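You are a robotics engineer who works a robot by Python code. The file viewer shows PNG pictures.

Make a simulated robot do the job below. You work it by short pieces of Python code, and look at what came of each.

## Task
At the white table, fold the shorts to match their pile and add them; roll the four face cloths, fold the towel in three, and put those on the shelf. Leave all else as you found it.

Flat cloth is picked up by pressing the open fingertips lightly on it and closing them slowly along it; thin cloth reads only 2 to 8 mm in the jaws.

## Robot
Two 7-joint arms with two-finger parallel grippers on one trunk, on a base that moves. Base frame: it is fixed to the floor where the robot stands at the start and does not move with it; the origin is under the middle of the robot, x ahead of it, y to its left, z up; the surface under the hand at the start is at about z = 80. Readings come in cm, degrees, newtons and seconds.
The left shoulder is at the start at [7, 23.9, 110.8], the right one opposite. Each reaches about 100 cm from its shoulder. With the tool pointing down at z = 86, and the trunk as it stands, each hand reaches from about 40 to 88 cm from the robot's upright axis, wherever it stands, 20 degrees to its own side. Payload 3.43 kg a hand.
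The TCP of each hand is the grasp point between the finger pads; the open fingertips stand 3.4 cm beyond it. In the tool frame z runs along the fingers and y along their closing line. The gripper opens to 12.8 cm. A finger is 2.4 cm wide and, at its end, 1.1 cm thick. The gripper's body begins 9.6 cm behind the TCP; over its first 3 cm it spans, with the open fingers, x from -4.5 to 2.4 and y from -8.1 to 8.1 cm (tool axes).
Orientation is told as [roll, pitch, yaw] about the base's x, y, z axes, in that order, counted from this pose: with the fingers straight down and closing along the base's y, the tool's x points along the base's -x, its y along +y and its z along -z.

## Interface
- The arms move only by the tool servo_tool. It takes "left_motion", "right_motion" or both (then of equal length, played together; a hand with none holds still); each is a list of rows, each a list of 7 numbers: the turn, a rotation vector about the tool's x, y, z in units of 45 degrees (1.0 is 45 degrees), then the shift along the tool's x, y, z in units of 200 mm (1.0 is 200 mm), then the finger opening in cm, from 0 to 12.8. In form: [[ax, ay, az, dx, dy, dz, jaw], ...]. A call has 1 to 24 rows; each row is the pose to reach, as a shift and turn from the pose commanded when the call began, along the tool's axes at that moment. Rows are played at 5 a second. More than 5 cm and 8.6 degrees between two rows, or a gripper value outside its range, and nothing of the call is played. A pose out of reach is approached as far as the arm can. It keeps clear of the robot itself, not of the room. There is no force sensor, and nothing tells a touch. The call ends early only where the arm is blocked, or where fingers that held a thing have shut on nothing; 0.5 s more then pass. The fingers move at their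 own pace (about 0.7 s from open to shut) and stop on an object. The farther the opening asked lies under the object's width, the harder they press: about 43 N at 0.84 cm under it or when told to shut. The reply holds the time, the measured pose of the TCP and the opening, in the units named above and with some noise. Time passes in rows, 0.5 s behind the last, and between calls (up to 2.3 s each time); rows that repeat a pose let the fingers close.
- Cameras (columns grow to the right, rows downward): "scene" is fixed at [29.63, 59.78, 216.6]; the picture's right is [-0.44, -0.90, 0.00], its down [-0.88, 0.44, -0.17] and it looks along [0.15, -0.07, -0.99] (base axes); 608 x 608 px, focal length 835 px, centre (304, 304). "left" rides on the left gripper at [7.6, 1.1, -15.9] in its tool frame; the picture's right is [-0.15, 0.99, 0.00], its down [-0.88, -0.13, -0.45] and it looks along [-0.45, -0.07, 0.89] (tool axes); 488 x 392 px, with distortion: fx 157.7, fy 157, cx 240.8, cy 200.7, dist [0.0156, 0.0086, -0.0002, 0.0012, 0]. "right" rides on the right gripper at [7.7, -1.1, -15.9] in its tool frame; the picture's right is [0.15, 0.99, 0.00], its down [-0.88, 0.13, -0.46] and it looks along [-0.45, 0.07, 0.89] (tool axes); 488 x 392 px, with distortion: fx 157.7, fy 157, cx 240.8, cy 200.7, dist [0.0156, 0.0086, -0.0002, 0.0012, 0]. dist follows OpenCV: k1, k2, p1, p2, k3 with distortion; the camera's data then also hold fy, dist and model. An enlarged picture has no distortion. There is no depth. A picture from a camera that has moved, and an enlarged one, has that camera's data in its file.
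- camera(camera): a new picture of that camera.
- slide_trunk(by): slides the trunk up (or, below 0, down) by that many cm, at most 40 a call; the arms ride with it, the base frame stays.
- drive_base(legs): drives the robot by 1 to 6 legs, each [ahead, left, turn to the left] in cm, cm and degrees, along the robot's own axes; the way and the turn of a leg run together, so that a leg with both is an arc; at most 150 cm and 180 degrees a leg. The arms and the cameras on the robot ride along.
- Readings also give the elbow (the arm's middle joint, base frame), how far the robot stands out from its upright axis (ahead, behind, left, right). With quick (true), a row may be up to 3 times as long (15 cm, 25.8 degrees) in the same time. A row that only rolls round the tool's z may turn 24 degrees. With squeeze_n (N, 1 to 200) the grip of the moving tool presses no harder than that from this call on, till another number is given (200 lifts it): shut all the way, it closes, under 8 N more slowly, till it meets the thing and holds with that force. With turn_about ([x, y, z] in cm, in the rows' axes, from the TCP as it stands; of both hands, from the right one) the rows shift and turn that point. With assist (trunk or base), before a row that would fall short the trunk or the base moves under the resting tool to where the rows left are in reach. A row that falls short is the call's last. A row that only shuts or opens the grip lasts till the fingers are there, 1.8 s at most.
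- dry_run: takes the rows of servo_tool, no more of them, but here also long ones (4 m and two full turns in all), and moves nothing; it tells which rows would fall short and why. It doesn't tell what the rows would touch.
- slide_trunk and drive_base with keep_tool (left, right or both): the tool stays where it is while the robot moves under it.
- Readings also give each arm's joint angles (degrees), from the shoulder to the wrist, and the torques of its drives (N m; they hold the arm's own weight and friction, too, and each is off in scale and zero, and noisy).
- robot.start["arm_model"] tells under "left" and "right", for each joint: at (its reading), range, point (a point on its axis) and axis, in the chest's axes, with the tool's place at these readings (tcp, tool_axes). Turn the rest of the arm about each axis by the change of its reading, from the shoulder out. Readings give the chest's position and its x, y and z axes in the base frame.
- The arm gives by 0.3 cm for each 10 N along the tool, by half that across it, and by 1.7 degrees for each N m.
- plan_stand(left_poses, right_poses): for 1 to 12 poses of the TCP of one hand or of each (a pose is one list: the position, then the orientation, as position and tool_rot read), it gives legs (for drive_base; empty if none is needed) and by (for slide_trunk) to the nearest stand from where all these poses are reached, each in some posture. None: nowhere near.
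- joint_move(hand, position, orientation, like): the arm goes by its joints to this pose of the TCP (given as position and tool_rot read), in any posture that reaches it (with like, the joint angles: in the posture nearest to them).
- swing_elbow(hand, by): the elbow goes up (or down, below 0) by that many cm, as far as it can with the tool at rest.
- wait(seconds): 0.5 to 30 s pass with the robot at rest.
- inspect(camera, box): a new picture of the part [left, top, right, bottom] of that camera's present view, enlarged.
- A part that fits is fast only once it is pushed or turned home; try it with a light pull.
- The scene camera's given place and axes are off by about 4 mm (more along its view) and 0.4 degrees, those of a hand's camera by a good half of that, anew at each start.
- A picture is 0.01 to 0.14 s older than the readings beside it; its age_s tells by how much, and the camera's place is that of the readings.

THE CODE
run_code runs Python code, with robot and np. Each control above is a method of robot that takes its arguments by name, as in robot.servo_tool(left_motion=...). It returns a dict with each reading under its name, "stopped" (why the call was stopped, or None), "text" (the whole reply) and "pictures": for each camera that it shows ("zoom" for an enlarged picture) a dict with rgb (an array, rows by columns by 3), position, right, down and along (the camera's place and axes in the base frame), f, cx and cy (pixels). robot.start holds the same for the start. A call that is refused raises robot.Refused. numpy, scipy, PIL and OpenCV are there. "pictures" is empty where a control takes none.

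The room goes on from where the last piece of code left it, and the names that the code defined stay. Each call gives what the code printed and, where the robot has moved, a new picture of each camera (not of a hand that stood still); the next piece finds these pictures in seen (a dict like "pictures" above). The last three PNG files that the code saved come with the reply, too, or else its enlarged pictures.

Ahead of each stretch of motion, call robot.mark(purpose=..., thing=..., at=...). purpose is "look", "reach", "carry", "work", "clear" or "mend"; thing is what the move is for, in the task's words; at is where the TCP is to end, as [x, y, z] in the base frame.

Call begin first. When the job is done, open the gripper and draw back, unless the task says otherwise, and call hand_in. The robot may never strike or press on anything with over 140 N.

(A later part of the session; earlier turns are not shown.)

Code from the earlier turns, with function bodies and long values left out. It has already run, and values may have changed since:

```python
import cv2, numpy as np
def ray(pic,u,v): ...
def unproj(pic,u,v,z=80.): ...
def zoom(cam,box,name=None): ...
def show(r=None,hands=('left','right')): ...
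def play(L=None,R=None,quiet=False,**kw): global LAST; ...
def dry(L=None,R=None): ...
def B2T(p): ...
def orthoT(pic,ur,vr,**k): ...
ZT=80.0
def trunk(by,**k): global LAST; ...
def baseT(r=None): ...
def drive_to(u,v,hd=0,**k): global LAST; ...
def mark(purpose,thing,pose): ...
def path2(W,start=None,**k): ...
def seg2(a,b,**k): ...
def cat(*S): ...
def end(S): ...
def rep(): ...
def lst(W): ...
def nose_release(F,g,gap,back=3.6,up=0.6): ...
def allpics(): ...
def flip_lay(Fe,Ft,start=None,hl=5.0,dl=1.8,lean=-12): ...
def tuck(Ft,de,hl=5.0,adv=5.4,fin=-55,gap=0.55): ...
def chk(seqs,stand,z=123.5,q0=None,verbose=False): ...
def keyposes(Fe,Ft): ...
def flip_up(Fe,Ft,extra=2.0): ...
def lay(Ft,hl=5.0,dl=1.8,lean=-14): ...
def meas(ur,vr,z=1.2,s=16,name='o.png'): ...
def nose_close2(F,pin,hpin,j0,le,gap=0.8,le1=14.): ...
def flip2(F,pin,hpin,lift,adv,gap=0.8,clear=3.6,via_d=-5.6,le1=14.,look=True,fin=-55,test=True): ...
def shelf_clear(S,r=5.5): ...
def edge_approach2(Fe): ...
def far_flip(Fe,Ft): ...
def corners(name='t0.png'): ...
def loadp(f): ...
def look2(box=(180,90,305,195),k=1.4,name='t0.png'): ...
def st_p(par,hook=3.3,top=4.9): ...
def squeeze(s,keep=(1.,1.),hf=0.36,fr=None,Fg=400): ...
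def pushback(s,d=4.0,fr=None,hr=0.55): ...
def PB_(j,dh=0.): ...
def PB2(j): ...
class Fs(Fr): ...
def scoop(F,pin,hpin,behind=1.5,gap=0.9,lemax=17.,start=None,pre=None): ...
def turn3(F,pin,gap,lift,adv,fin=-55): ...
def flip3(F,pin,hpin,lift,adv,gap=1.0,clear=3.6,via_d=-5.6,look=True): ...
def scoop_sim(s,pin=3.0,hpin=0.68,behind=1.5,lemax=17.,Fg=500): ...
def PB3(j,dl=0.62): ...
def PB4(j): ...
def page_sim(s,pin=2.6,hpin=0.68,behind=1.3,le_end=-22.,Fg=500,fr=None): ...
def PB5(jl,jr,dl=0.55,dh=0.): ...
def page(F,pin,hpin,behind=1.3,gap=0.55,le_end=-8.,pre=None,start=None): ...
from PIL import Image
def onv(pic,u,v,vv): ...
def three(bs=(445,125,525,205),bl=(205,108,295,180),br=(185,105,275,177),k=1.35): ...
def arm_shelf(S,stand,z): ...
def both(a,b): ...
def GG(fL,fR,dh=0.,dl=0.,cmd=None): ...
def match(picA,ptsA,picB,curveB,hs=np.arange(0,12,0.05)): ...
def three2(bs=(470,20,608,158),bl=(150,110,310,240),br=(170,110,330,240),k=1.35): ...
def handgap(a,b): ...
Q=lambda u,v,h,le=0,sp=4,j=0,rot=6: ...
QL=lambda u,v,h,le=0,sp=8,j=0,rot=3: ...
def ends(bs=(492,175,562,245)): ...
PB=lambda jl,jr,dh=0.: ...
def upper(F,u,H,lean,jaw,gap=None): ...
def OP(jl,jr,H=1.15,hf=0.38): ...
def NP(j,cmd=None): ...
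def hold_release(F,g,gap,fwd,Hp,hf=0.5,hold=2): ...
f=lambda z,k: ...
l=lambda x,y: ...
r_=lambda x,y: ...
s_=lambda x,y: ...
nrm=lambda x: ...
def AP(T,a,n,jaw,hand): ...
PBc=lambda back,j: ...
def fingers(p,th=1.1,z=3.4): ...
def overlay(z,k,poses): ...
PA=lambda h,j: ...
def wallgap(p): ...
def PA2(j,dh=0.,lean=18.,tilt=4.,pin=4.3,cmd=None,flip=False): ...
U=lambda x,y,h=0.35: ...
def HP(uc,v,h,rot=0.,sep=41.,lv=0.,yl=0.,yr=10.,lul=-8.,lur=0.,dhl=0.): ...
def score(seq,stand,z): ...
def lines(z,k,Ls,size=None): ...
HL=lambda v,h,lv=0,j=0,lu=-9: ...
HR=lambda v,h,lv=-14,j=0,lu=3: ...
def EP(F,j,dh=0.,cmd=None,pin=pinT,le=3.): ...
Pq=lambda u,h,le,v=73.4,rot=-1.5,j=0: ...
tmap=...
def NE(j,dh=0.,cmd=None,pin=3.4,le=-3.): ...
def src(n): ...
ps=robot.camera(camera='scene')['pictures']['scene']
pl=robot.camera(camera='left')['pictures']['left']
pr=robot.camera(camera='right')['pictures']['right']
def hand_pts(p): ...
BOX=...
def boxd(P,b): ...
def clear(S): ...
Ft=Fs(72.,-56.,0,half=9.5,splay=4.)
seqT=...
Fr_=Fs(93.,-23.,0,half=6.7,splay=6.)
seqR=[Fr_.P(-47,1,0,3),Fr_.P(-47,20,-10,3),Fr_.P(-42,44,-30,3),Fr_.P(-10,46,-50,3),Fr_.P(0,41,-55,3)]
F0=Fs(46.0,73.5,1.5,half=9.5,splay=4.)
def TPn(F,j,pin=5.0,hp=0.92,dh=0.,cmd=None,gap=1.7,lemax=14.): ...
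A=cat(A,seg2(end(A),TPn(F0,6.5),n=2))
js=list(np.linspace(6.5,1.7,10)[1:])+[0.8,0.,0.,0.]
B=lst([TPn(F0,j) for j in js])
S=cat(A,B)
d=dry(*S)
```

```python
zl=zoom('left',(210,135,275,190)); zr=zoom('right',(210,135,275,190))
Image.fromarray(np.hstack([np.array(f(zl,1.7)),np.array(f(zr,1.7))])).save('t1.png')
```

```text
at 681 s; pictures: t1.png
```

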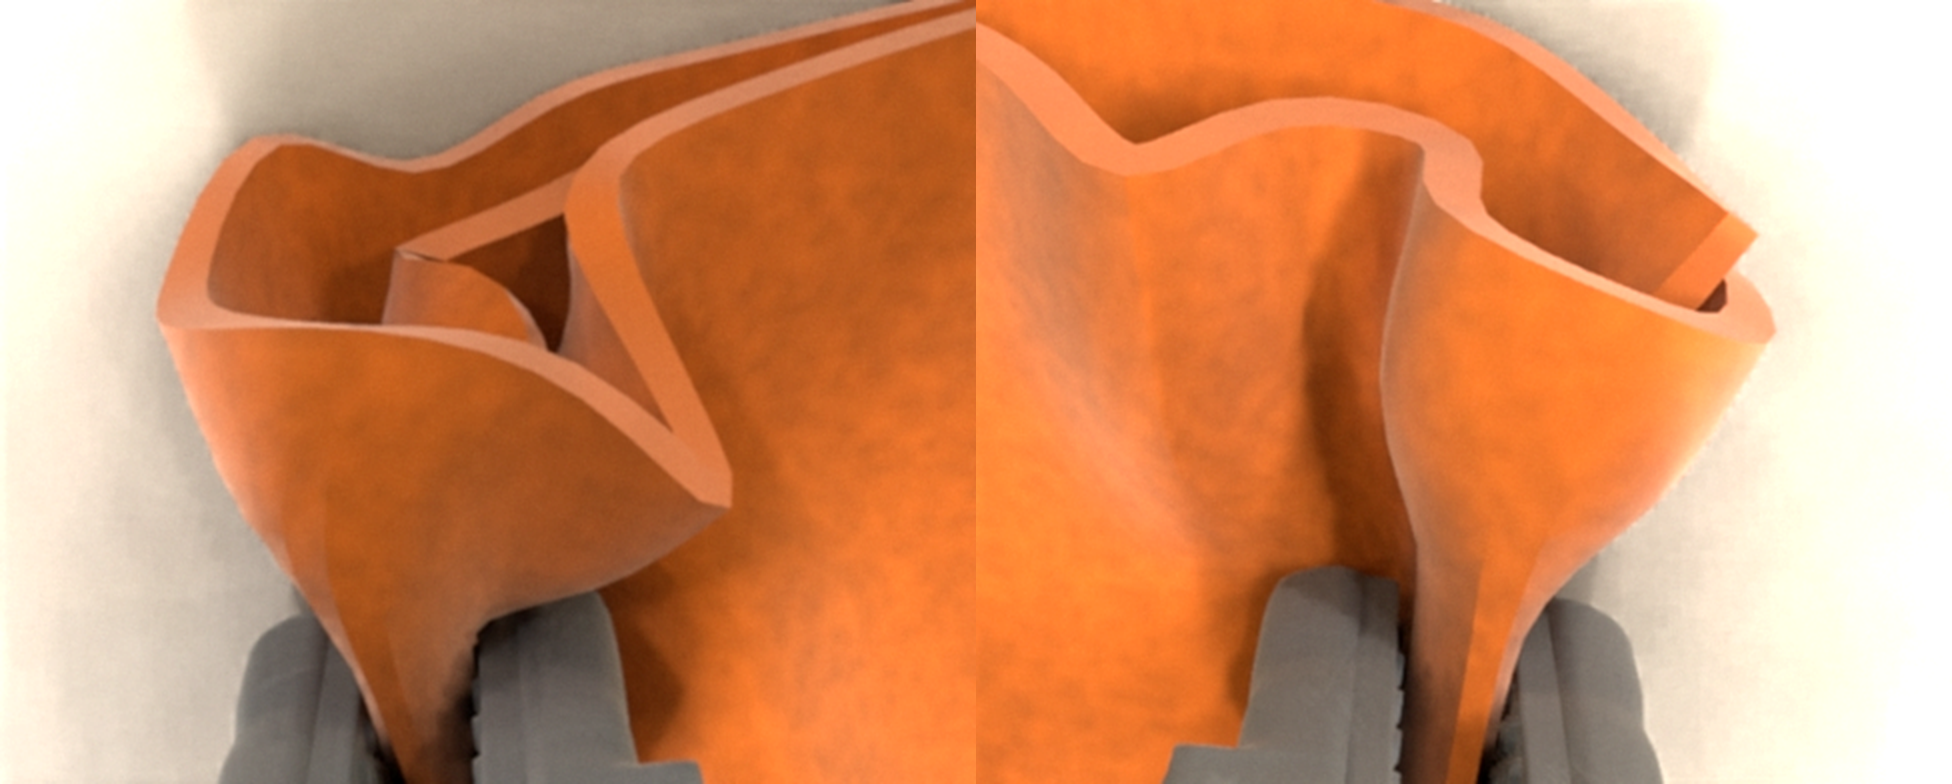

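```python
S=path2([F0.P(5.5,4,-14,0),F0.P(9,12,-14,0),F0.P(8,22,-16,0),F0.P(5,36,-20,0)],v=2.6,smooth=3)
print(len(S[0])); d=dry(*S); assert 'short' not in d['text']
mark('carry','towel',end(S)[0]); play(*S); rep()
zl=zoom('left',(170,90,320,215)); zr=zoom('right',(165,90,315,215))
Image.fromarray(np.hstack([np.array(f(zl,1.5)),np.array(f(zr,1.5))])).save('t1.png')
```

```text
16
every row is in reach
left [28.34, 92.6, 119.25] [20.2, -3.6, -76.1] gap 0.77 err [-0.11 -0.1   0.06] 0.2 q [101.6, 31.8, -75.2, 113.3, 87.5, -98.9, -8.3] elb [6.3, 121.5, 132.0]
right [33.45, 73.9, 119.25] [-19.9, -3.7, 106.7] gap 0.78 err [-0.1  -0.01  0.06] 0.2 q [114.4, 31.0, -92.6, 111.2, 94.2, -84.0, -11.5] elb [24.9, 36.4, 139.3]
t 684.8 base [-26.04, 68.07, 13.9] chest [-25.71, 68.53, 123.5] stopped None
tips [array([50.63, 83.06, 36.07]), array([51.14, 64.15, 36.06])] gaps 0.77 0.78
at 685 s; pictures: scene, right, left, t1.png
```

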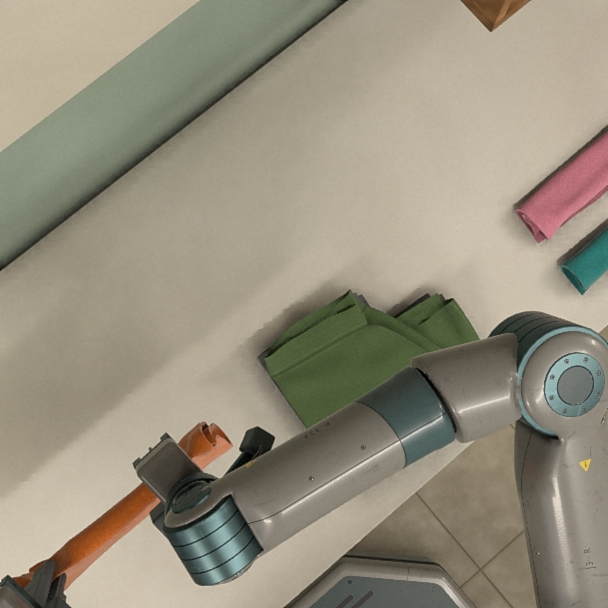

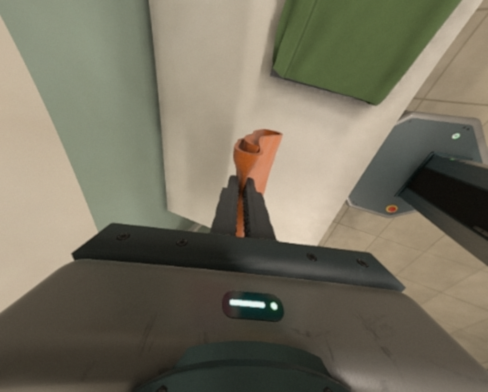

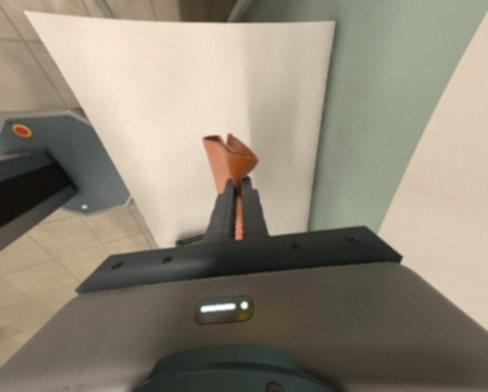

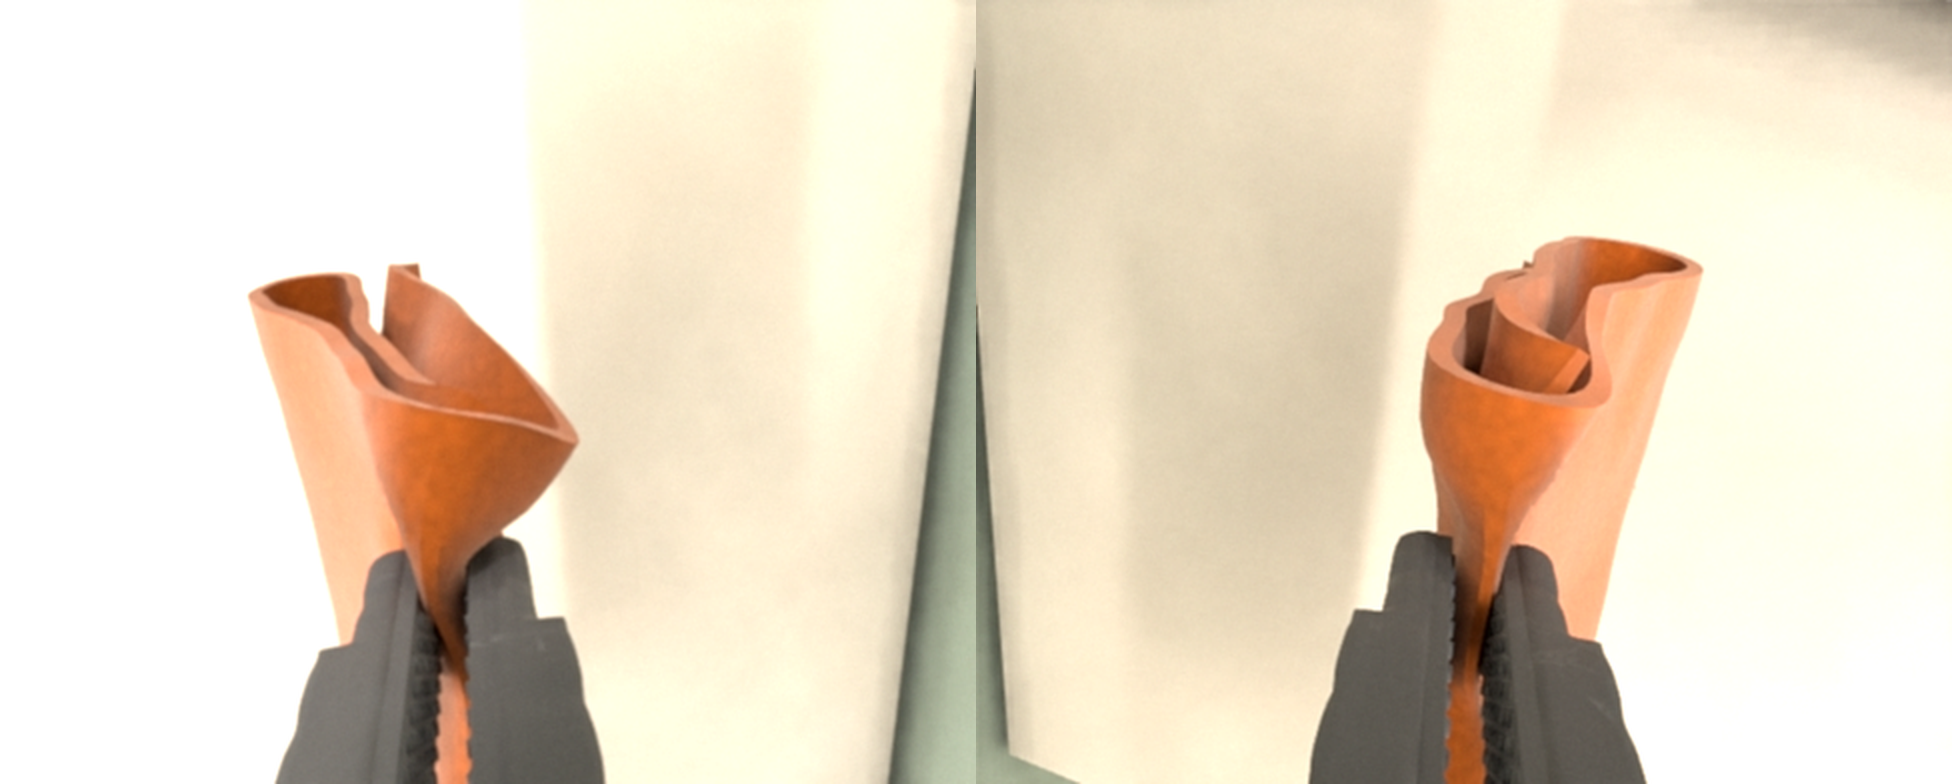

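```python
chk(seqT,(-7,-46,-3),137)
mark('carry','towel',Ft.P(-18,50,-20,0)[0])
trunk(14)
drive_to(-7.5,-46,-3)
rep()
pl=robot.camera(camera='left')['pictures']['left']; pr=robot.camera(camera='right')['pictures']['right']
Image.fromarray(np.hstack([pl['rgb'],pr['rgb']])).resize((1952,784),Image.LANCZOS).save('h.png')
```

```text
(-7, -46, -3) 137 l worst (0.0, 7) marg (25, 6, 0) elb [ 39. -23. 140.] [ 44. -12. 154.] | r worst (0.0, 7) marg (27, 6, 0) elb [ 29. -96. 139.] [ 39. -82. 153.]
left [28.45, 92.62, 133.14] [20.1, -3.6, -76.1] gap 0.77 err [0. 0. 0.] 0.0 q [101.7, 31.9, -75.6, 113.4, 87.6, -98.6, -8.2] elb [6.2, 121.5, 146.1]
right [33.61, 73.89, 133.13] [-19.9, -3.7, 106.7] gap 0.78 err [0. 0. 0.] 0.0 q [114.6, 31.1, -93.0, 111.4, 94.2, -83.6, -11.5] elb [24.8, 36.3, 153.4]
t 687.7 base [-26.04, 68.07, 13.9] chest [-25.57, 68.56, 137.57] stopped None
left [59.8, -23.75, 133.19] [20.2, -3.7, -77.8] gap 0.77 err [0. 0. 0.] 0.0 q [101.7, 32.0, -75.6, 113.4, 87.6, -98.6, -8.1] elb [38.5, 5.7, 146.1]
right [64.35, -42.63, 133.22] [-19.9, -3.6, 104.9] gap 0.78 err [0. 0. 0.] 0.0 q [114.7, 31.0, -93.0, 111.3, 94.3, -83.6, -11.5] elb [54.4, -80.0, 153.5]
t 694.0 base [4.32, -46.24, 12.0] chest [5.05, -46.12, 137.58] stopped None
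baseT [ -6.7 -45.9  -1.7]
tips [array([ 53.65, -37.47,  50.01]), array([ 53.58, -56.43,  50.03])] gaps 0.77 0.78
at 694 s; pictures: scene, right, left, h.png
```

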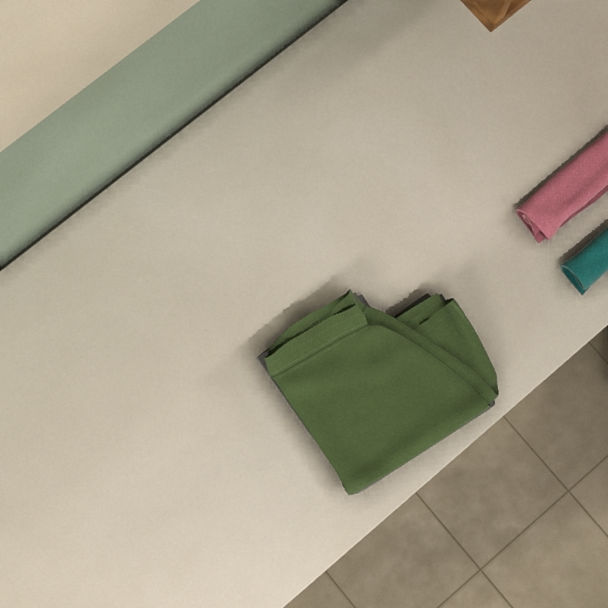

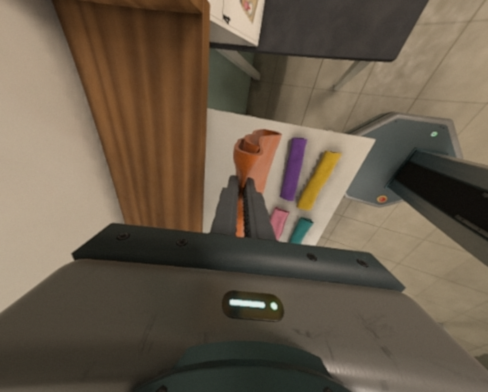

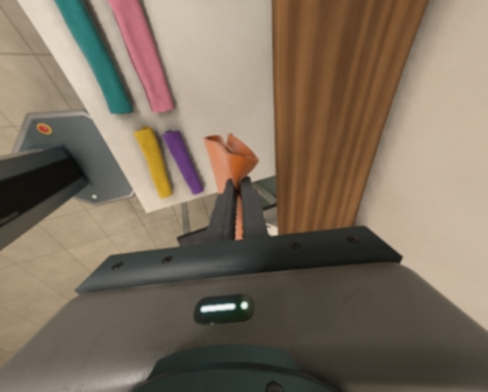

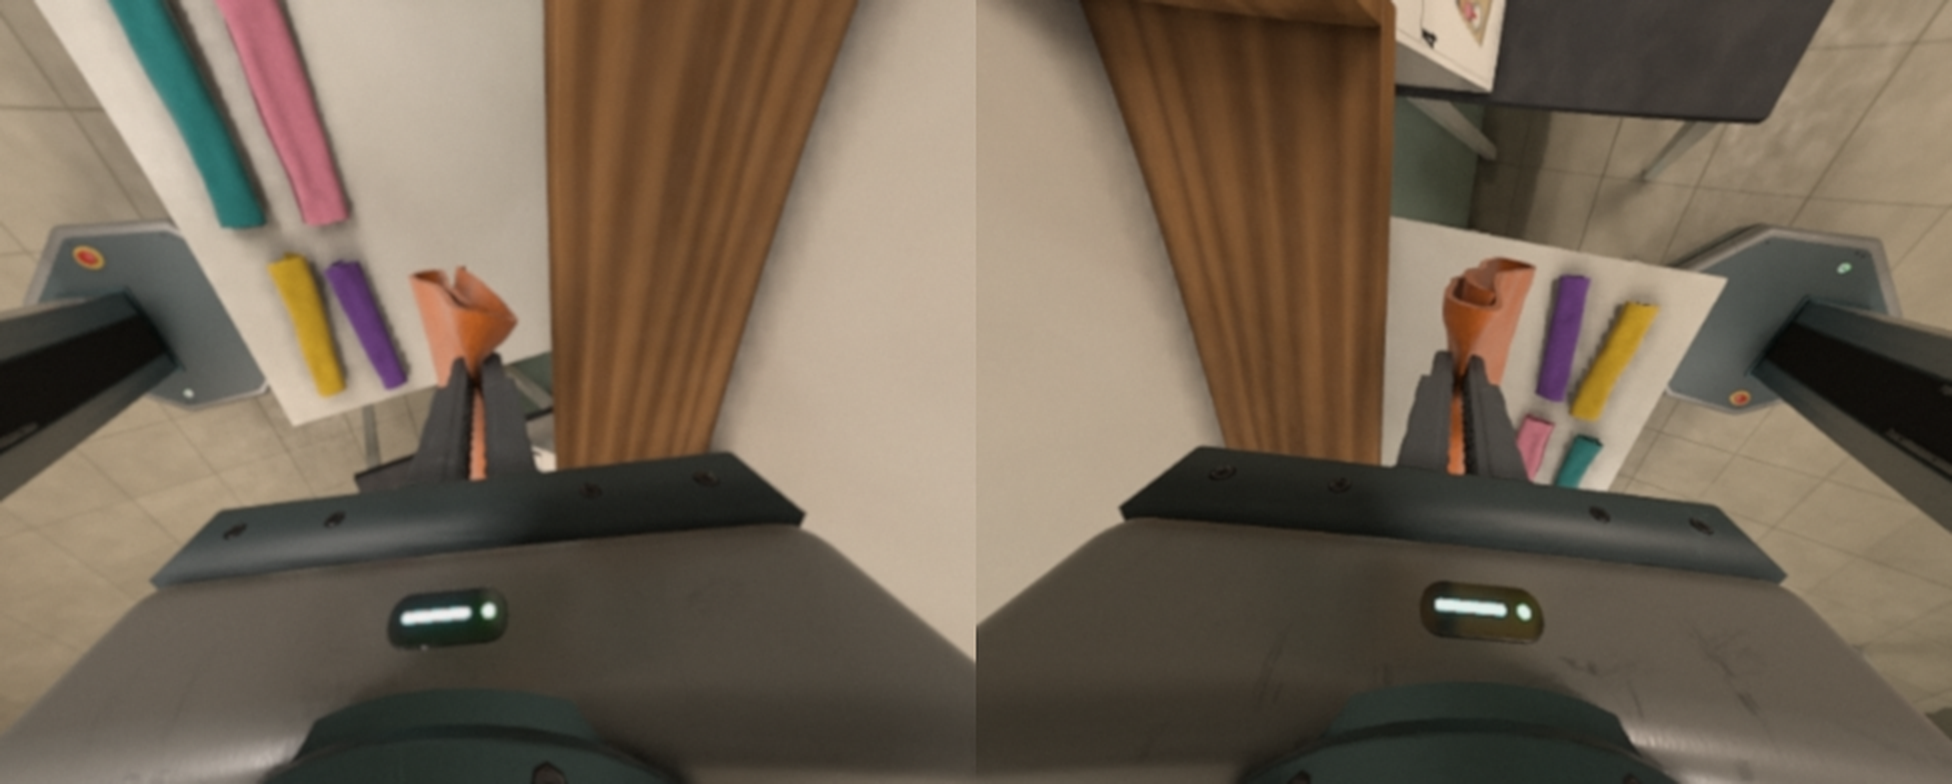

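```python
PL0,PR0=pl,pr
zr0=zoom('right',(40,0,240,160)); zl0=zoom('left',(250,0,450,160))
Ls=[((67,0,38),(67,-80,38),'red'),((67,0,36),(67,-80,36),'yellow'),((97.5,0,38),(97.5,-80,38),'red'),((67,-77.3,38),(97.5,-77.3,38),'cyan'),((67,-77.3,38),(67,-77.3,47),'cyan'),((67,-3.5,38),(97.5,-3.5,38),'cyan')]
Image.fromarray(np.hstack([np.array(lines(zr0,1.5,Ls)),np.array(lines(zl0,1.5,Ls))])).save('t2.png')
# towel's hanging bottom
zl=zoom('left',(195,120,270,180)); zr=zoom('right',(220,118,295,178))
Image.fromarray(np.hstack([np.array(f(zl,1.5)),np.array(f(zr,1.5))])).save('t1.png')
```

```text
at 694 s; pictures: t2.png, t1.png
```

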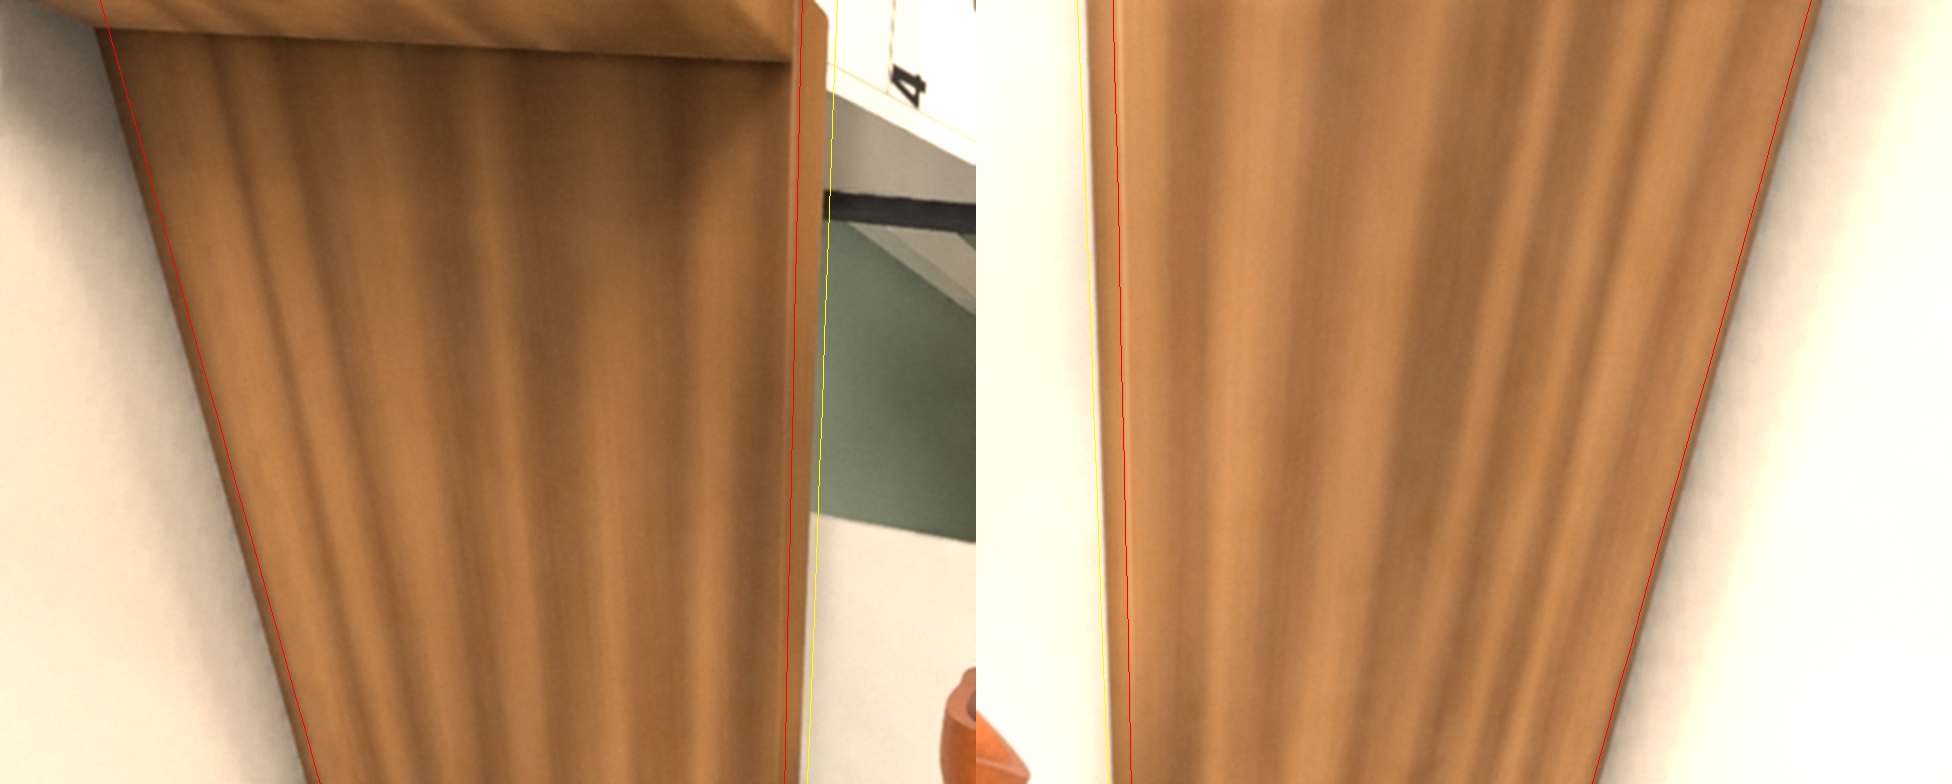

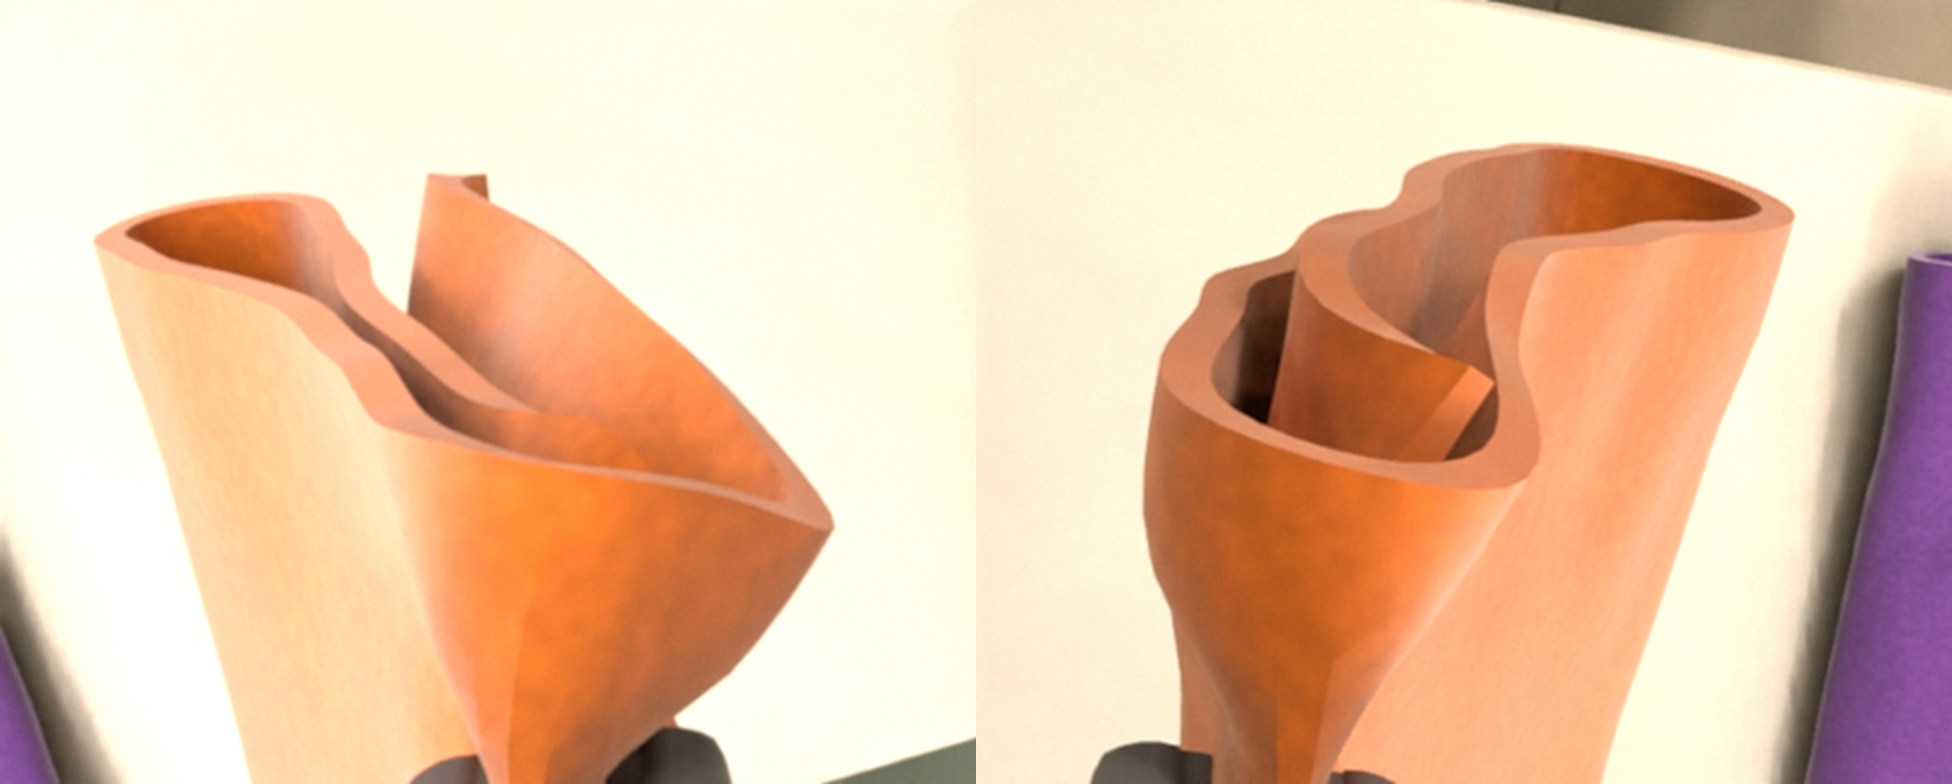

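```python
for (x,y) in ((96,28),(450,45),(790,62),(300,780),(778,780)):
    print((x,y),np.round(B2T(unproj(zr0,x/2,y/2,118.0)),2))
for (x,y) in ((1120-976,5),(1138-976,780),(1820-976,5),(1603-976,780)):
    print('L',(x,y),np.round(B2T(unproj(zl0,x/2,y/2,118.0)),2))
print(B2T(pr['position']),B2T(pl['position']))
o=orthoT(PR0,(25,102),(-85,-25),z=118,s=12,grid=5); o2=orthoT(PL0,(25,102),(-65,-5),z=118,s=12,grid=5)
Image.fromarray(np.hstack([o2,o])).save('o6.png')
```

```text
(96, 28) [ 98.23 -76.11 118.  ]
(450, 45) [ 80.54 -76.01 118.  ]
(790, 62) [ 67.37 -75.92 118.  ]
(300, 780) [ 99.14 -46.02 118.  ]
(778, 780) [ 67.32 -53.82 118.  ]
L (144, 5) [ 67.22 -17.18 118.  ]
L (162, 780) [ 67.32 -40.5  118.  ]
L (844, 5) [ 98.09 -17.57 118.  ]
L (627, 780) [ 98.35 -48.24 118.  ]
[ 48.32826184 -65.54309733 148.13      ] [ 48.26875769 -28.48577067 148.06      ]
at 694 s; pictures: o6.png
```

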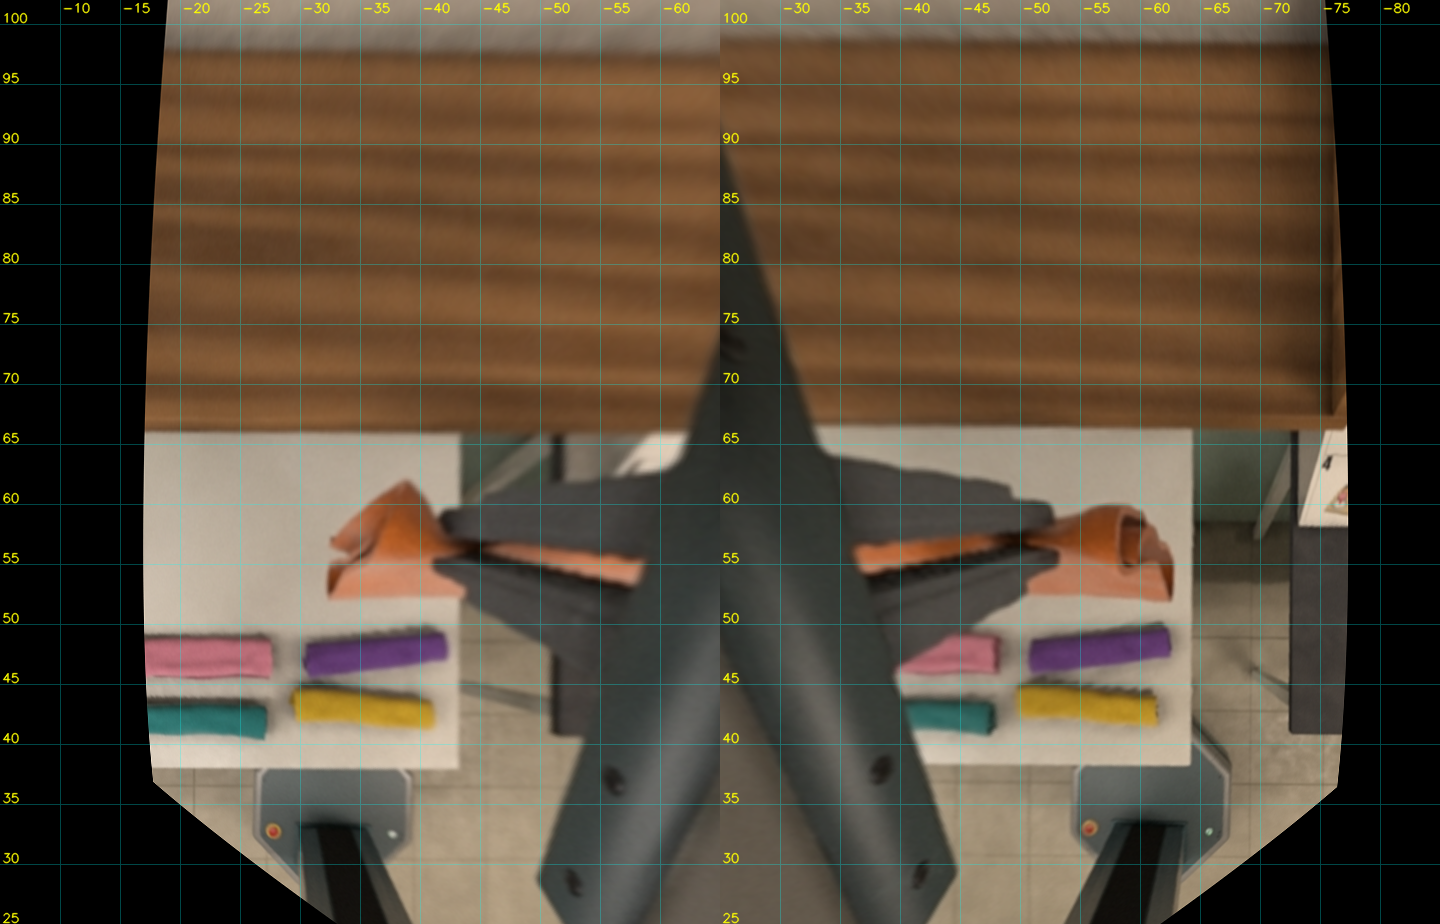

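```python
def atv(pic,x,y,v):
    o=B2T(pic['position']); d=B2T(np.array(pic['position'])+ray(pic,x,y))-o; t=(v-o[1])/d[1]; return o+d*t-[0,0,ZT]
for h_ in (36,37,38): print(np.round(B2T(unproj(zl,50,120,80+h_)),1),np.round(B2T(unproj(zr,(1790-976)/2,107,80+h_)),1))
BOX['panR']=((67,97.5),(-78,-75.8),(30,47.5))
Ft=Fs(72.,-55.,0,half=9.5,splay=4.)
Fm=Fs(72.,-49.,0,half=9.5,splay=4.)
S=path2([Fm.P(-12,55,-24,0),Ft.P(2,55.5,-34,0),Ft.P(16,54,-42,0)],v=3.0,smooth=4)
print(len(S[0]),clear(S)); d=dry(*S); assert 'short' not in d['text']
mark('carry','towel',end(S)[0]); play(*S); rep()
PL1=robot.camera(camera='left')['pictures']['left']; PR1=robot.camera(camera='right')['pictures']['right']
o=orthoT(PR1,(60,102),(-85,-25),z=118,s=14,grid=5); o2=orthoT(PL1,(60,102),(-75,-15),z=118,s=14,grid=5)
Image.fromarray(np.hstack([o2,o])).save('o6.png')
```

```text
[ 52.  -32.8 116. ] [ 51.5 -62.2 116. ]
[ 51.9 -32.6 117. ] [ 51.4 -62.3 117. ]
[ 51.8 -32.5 118. ] [ 51.3 -62.4 118. ]
14 {'board': 20.1, 'panL': 35.7, 'panR': 13.3, 'wall': 12.0}
every row is in reach
left [93.89, -23.79, 136.56] [42.2, -2.9, -78.9] gap 0.75 err [-0.12 -0.11  0.04] 0.2 q [100.3, 4.7, -80.2, 46.1, 63.8, -71.0, -46.3] elb [47.6, -12.5, 145.9]
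right [98.63, -42.6, 136.55] [-42.0, -3.1, 106.4] gap 0.74 err [0.01 0.   0.03] 0.1 q [105.1, 18.0, -93.5, 52.2, 80.5, -62.1, -55.2] elb [57.9, -69.9, 148.3]
t 698.8 base [4.33, -46.25, 12.0] chest [5.24, -46.23, 137.59] stopped None
tips [array([ 87.87, -45.57,  54.04]), array([ 88.01, -64.49,  54.03])] gaps 0.75 0.74
at 699 s; pictures: scene, right, left, o6.png
```

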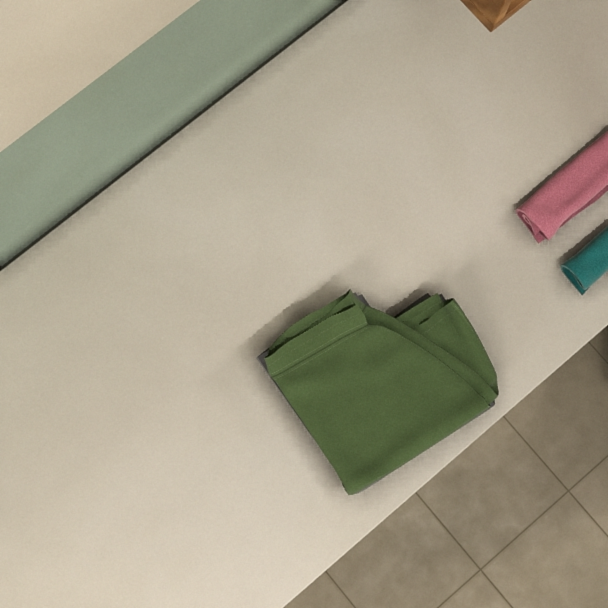

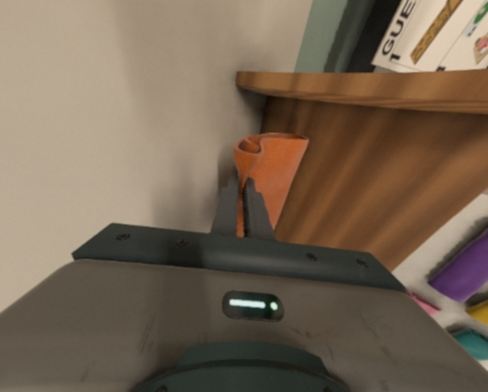

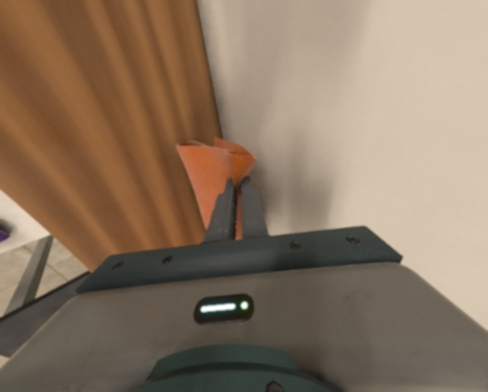

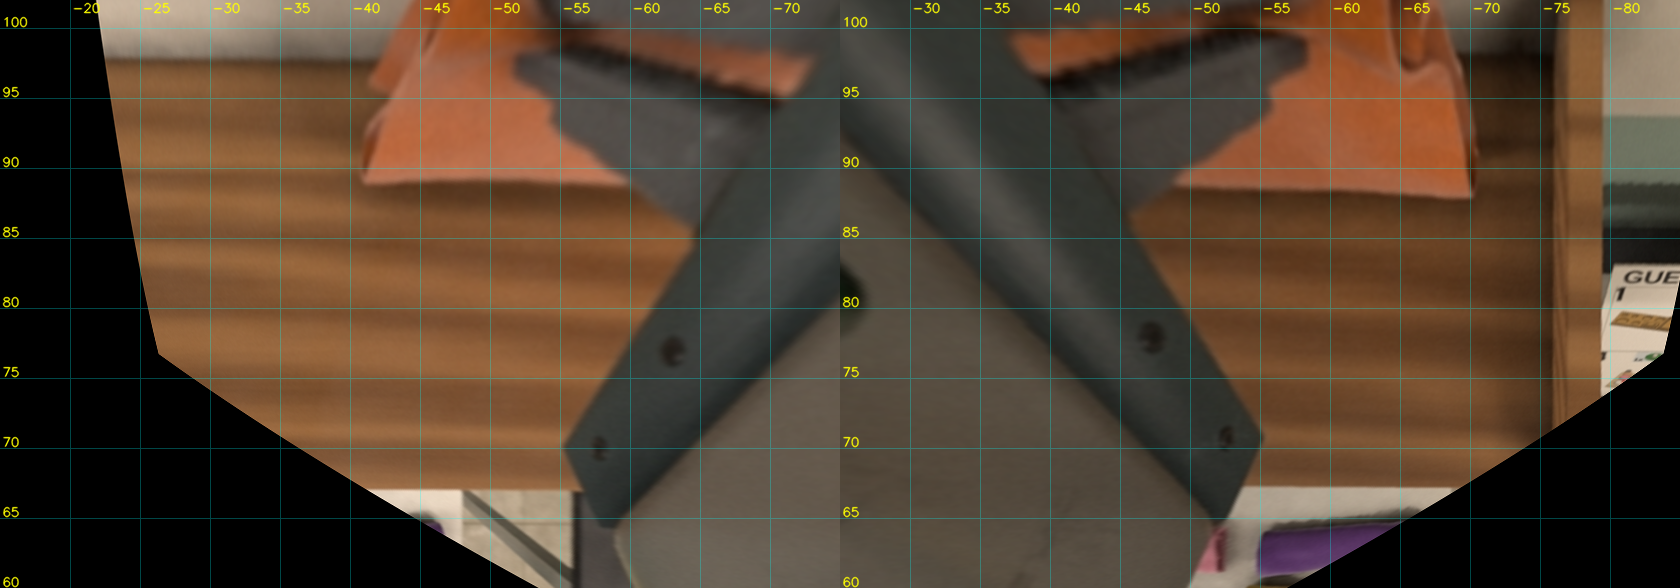

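```python
HS=38.2
uf=16.0
W=[Ft.P(uf-0.4,HS+12.8,-43,0),Ft.P(uf-4,HS+10.8,-45,0),Ft.P(uf-8,HS+7.8,-48,0),Ft.P(uf-10.9,HS+4.8,-51,0),Ft.P(uf-12.7,HS+2.6,-54,0),Ft.P(uf-13.6,HS+1.6,-55,0)]
S=path2(W,v=1.7,smooth=1.5)
print(len(S[0]),clear(S)); d=dry(*S); assert 'short' not in d['text']
mark('carry','towel',end(S)[0]); play(*S); rep()
PL2=robot.camera(camera='left')['pictures']['left']; PR2=robot.camera(camera='right')['pictures']['right']
zl=zoom('left',(150,70,330,215)); zr=zoom('right',(155,70,335,215))
Image.fromarray(np.hstack([np.array(f(zl,1.5)),np.array(f(zr,1.5))])).save('t1.png')
```

```text
14 {'board': 4.6, 'panL': 32.1, 'panR': 7.5, 'wall': 12.3}
every row is in reach
left [80.17, -27.16, 121.82] [54.9, -2.2, -79.8] gap 0.74 err [-0.13 -0.14  0.07] 0.3 q [88.6, 21.5, -90.9, 99.8, 33.9, -77.0, -4.9] elb [43.9, -0.6, 136.5]
right [84.85, -45.98, 121.77] [-55.1, -2.4, 106.9] gap 0.74 err [-0.06 -0.04  0.02] 0.1 q [94.8, 37.9, -100.0, 105.1, 37.4, -61.1, -8.3] elb [56.1, -84.3, 140.0]
t 705.4 base [4.33, -46.25, 12.0] chest [5.15, -46.3, 137.54] stopped None
tips [array([ 74.23, -45.61,  39.87]), array([ 74.33, -64.52,  39.83])] gaps 0.74 0.74
at 705 s; pictures: scene, right, left, t1.png
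```

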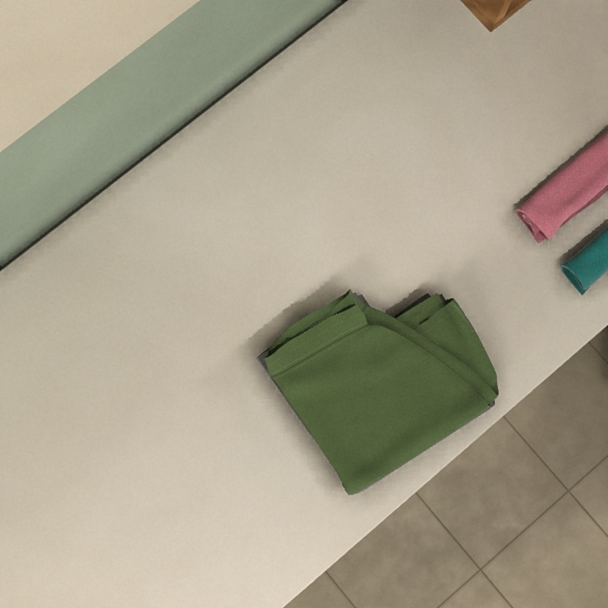

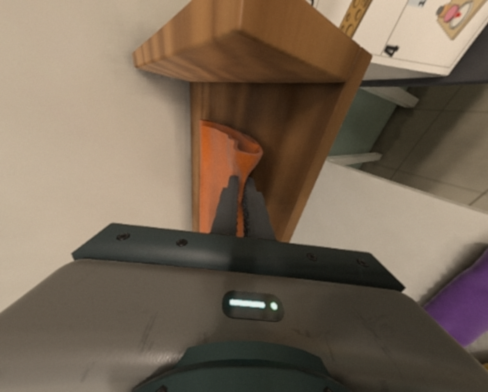

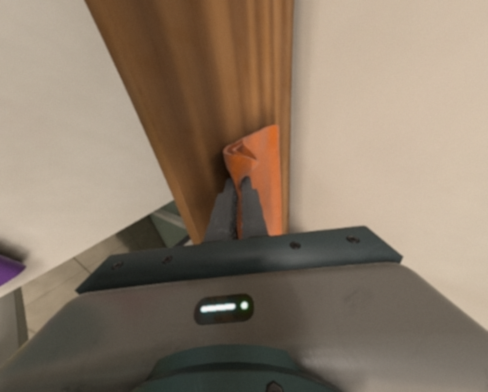

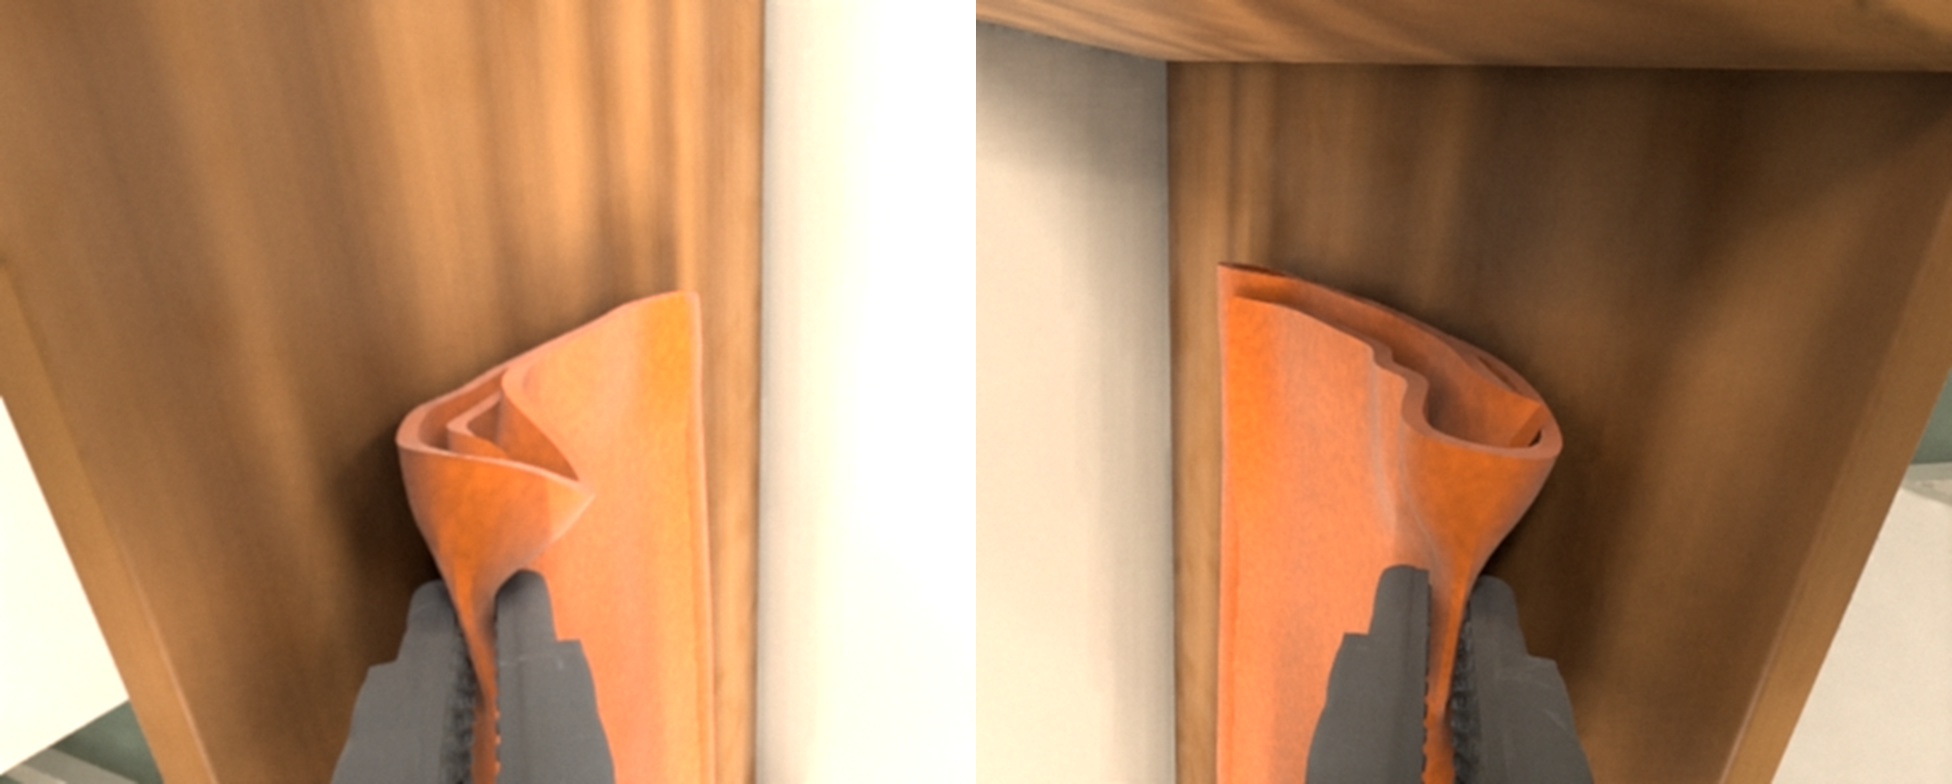

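```python
g=(uf-13.6,HS+1.6,-55)
A=nose_release(Ft,g,0.8,back=5.2,up=0.5)
S=cat(A,path2([Ft.P(-8,HS+6,-35,5.0),Ft.P(-10,HS+9,-22,6.0)],start=end(A),v=3,smooth=2))
print(len(S[0]),clear(S)); d=dry(*S); assert 'short' not in d['text']
mark('clear','towel',end(S)[0]); play(*S); rep()
PL3=robot.camera(camera='left')['pictures']['left']; PR3=robot.camera(camera='right')['pictures']['right']
o=orthoT(PR3,(62,102),(-80,-30),z=119.2,s=18,grid=5); o2=orthoT(PL3,(62,102),(-80,-30),z=119.2,s=18,grid=5)
Image.fromarray(np.hstack([o2,o])).save('o7.png')
zl=zoom('left',(240,70,420,215)); zr=zoom('right',(65,70,245,215))
Image.fromarray(np.hstack([np.array(f(zl,1.5)),np.array(f(zr,1.5))])).save('t1.png')
```

```text
12 {'board': 4.5, 'panL': 32.2, 'panR': 7.8, 'wall': 27.6}
every row is in reach
left [69.67, -29.71, 130.39] [22.1, -3.9, -78.0] gap 6.05 err [-0.05 -0.11  0.05] 0.3 q [98.5, 20.2, -78.7, 96.4, 78.6, -94.2, -14.3] elb [43.9, -1.6, 144.3]
right [74.24, -48.55, 130.41] [-22.3, -3.8, 105.1] gap 6.03 err [-0.09 -0.03  0.07] 0.3 q [110.4, 37.2, -96.0, 102.0, 89.0, -79.0, -26.8] elb [54.3, -84.2, 149.8]
t 708.4 base [4.33, -46.25, 12.0] chest [5.13, -46.3, 137.54] stopped None
tips [array([ 61.93, -45.61,  47.25]), array([ 61.92, -64.5 ,  47.27])] gaps 6.05 6.03
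at 708 s; pictures: scene, right, left, o7.png, t1.png
```

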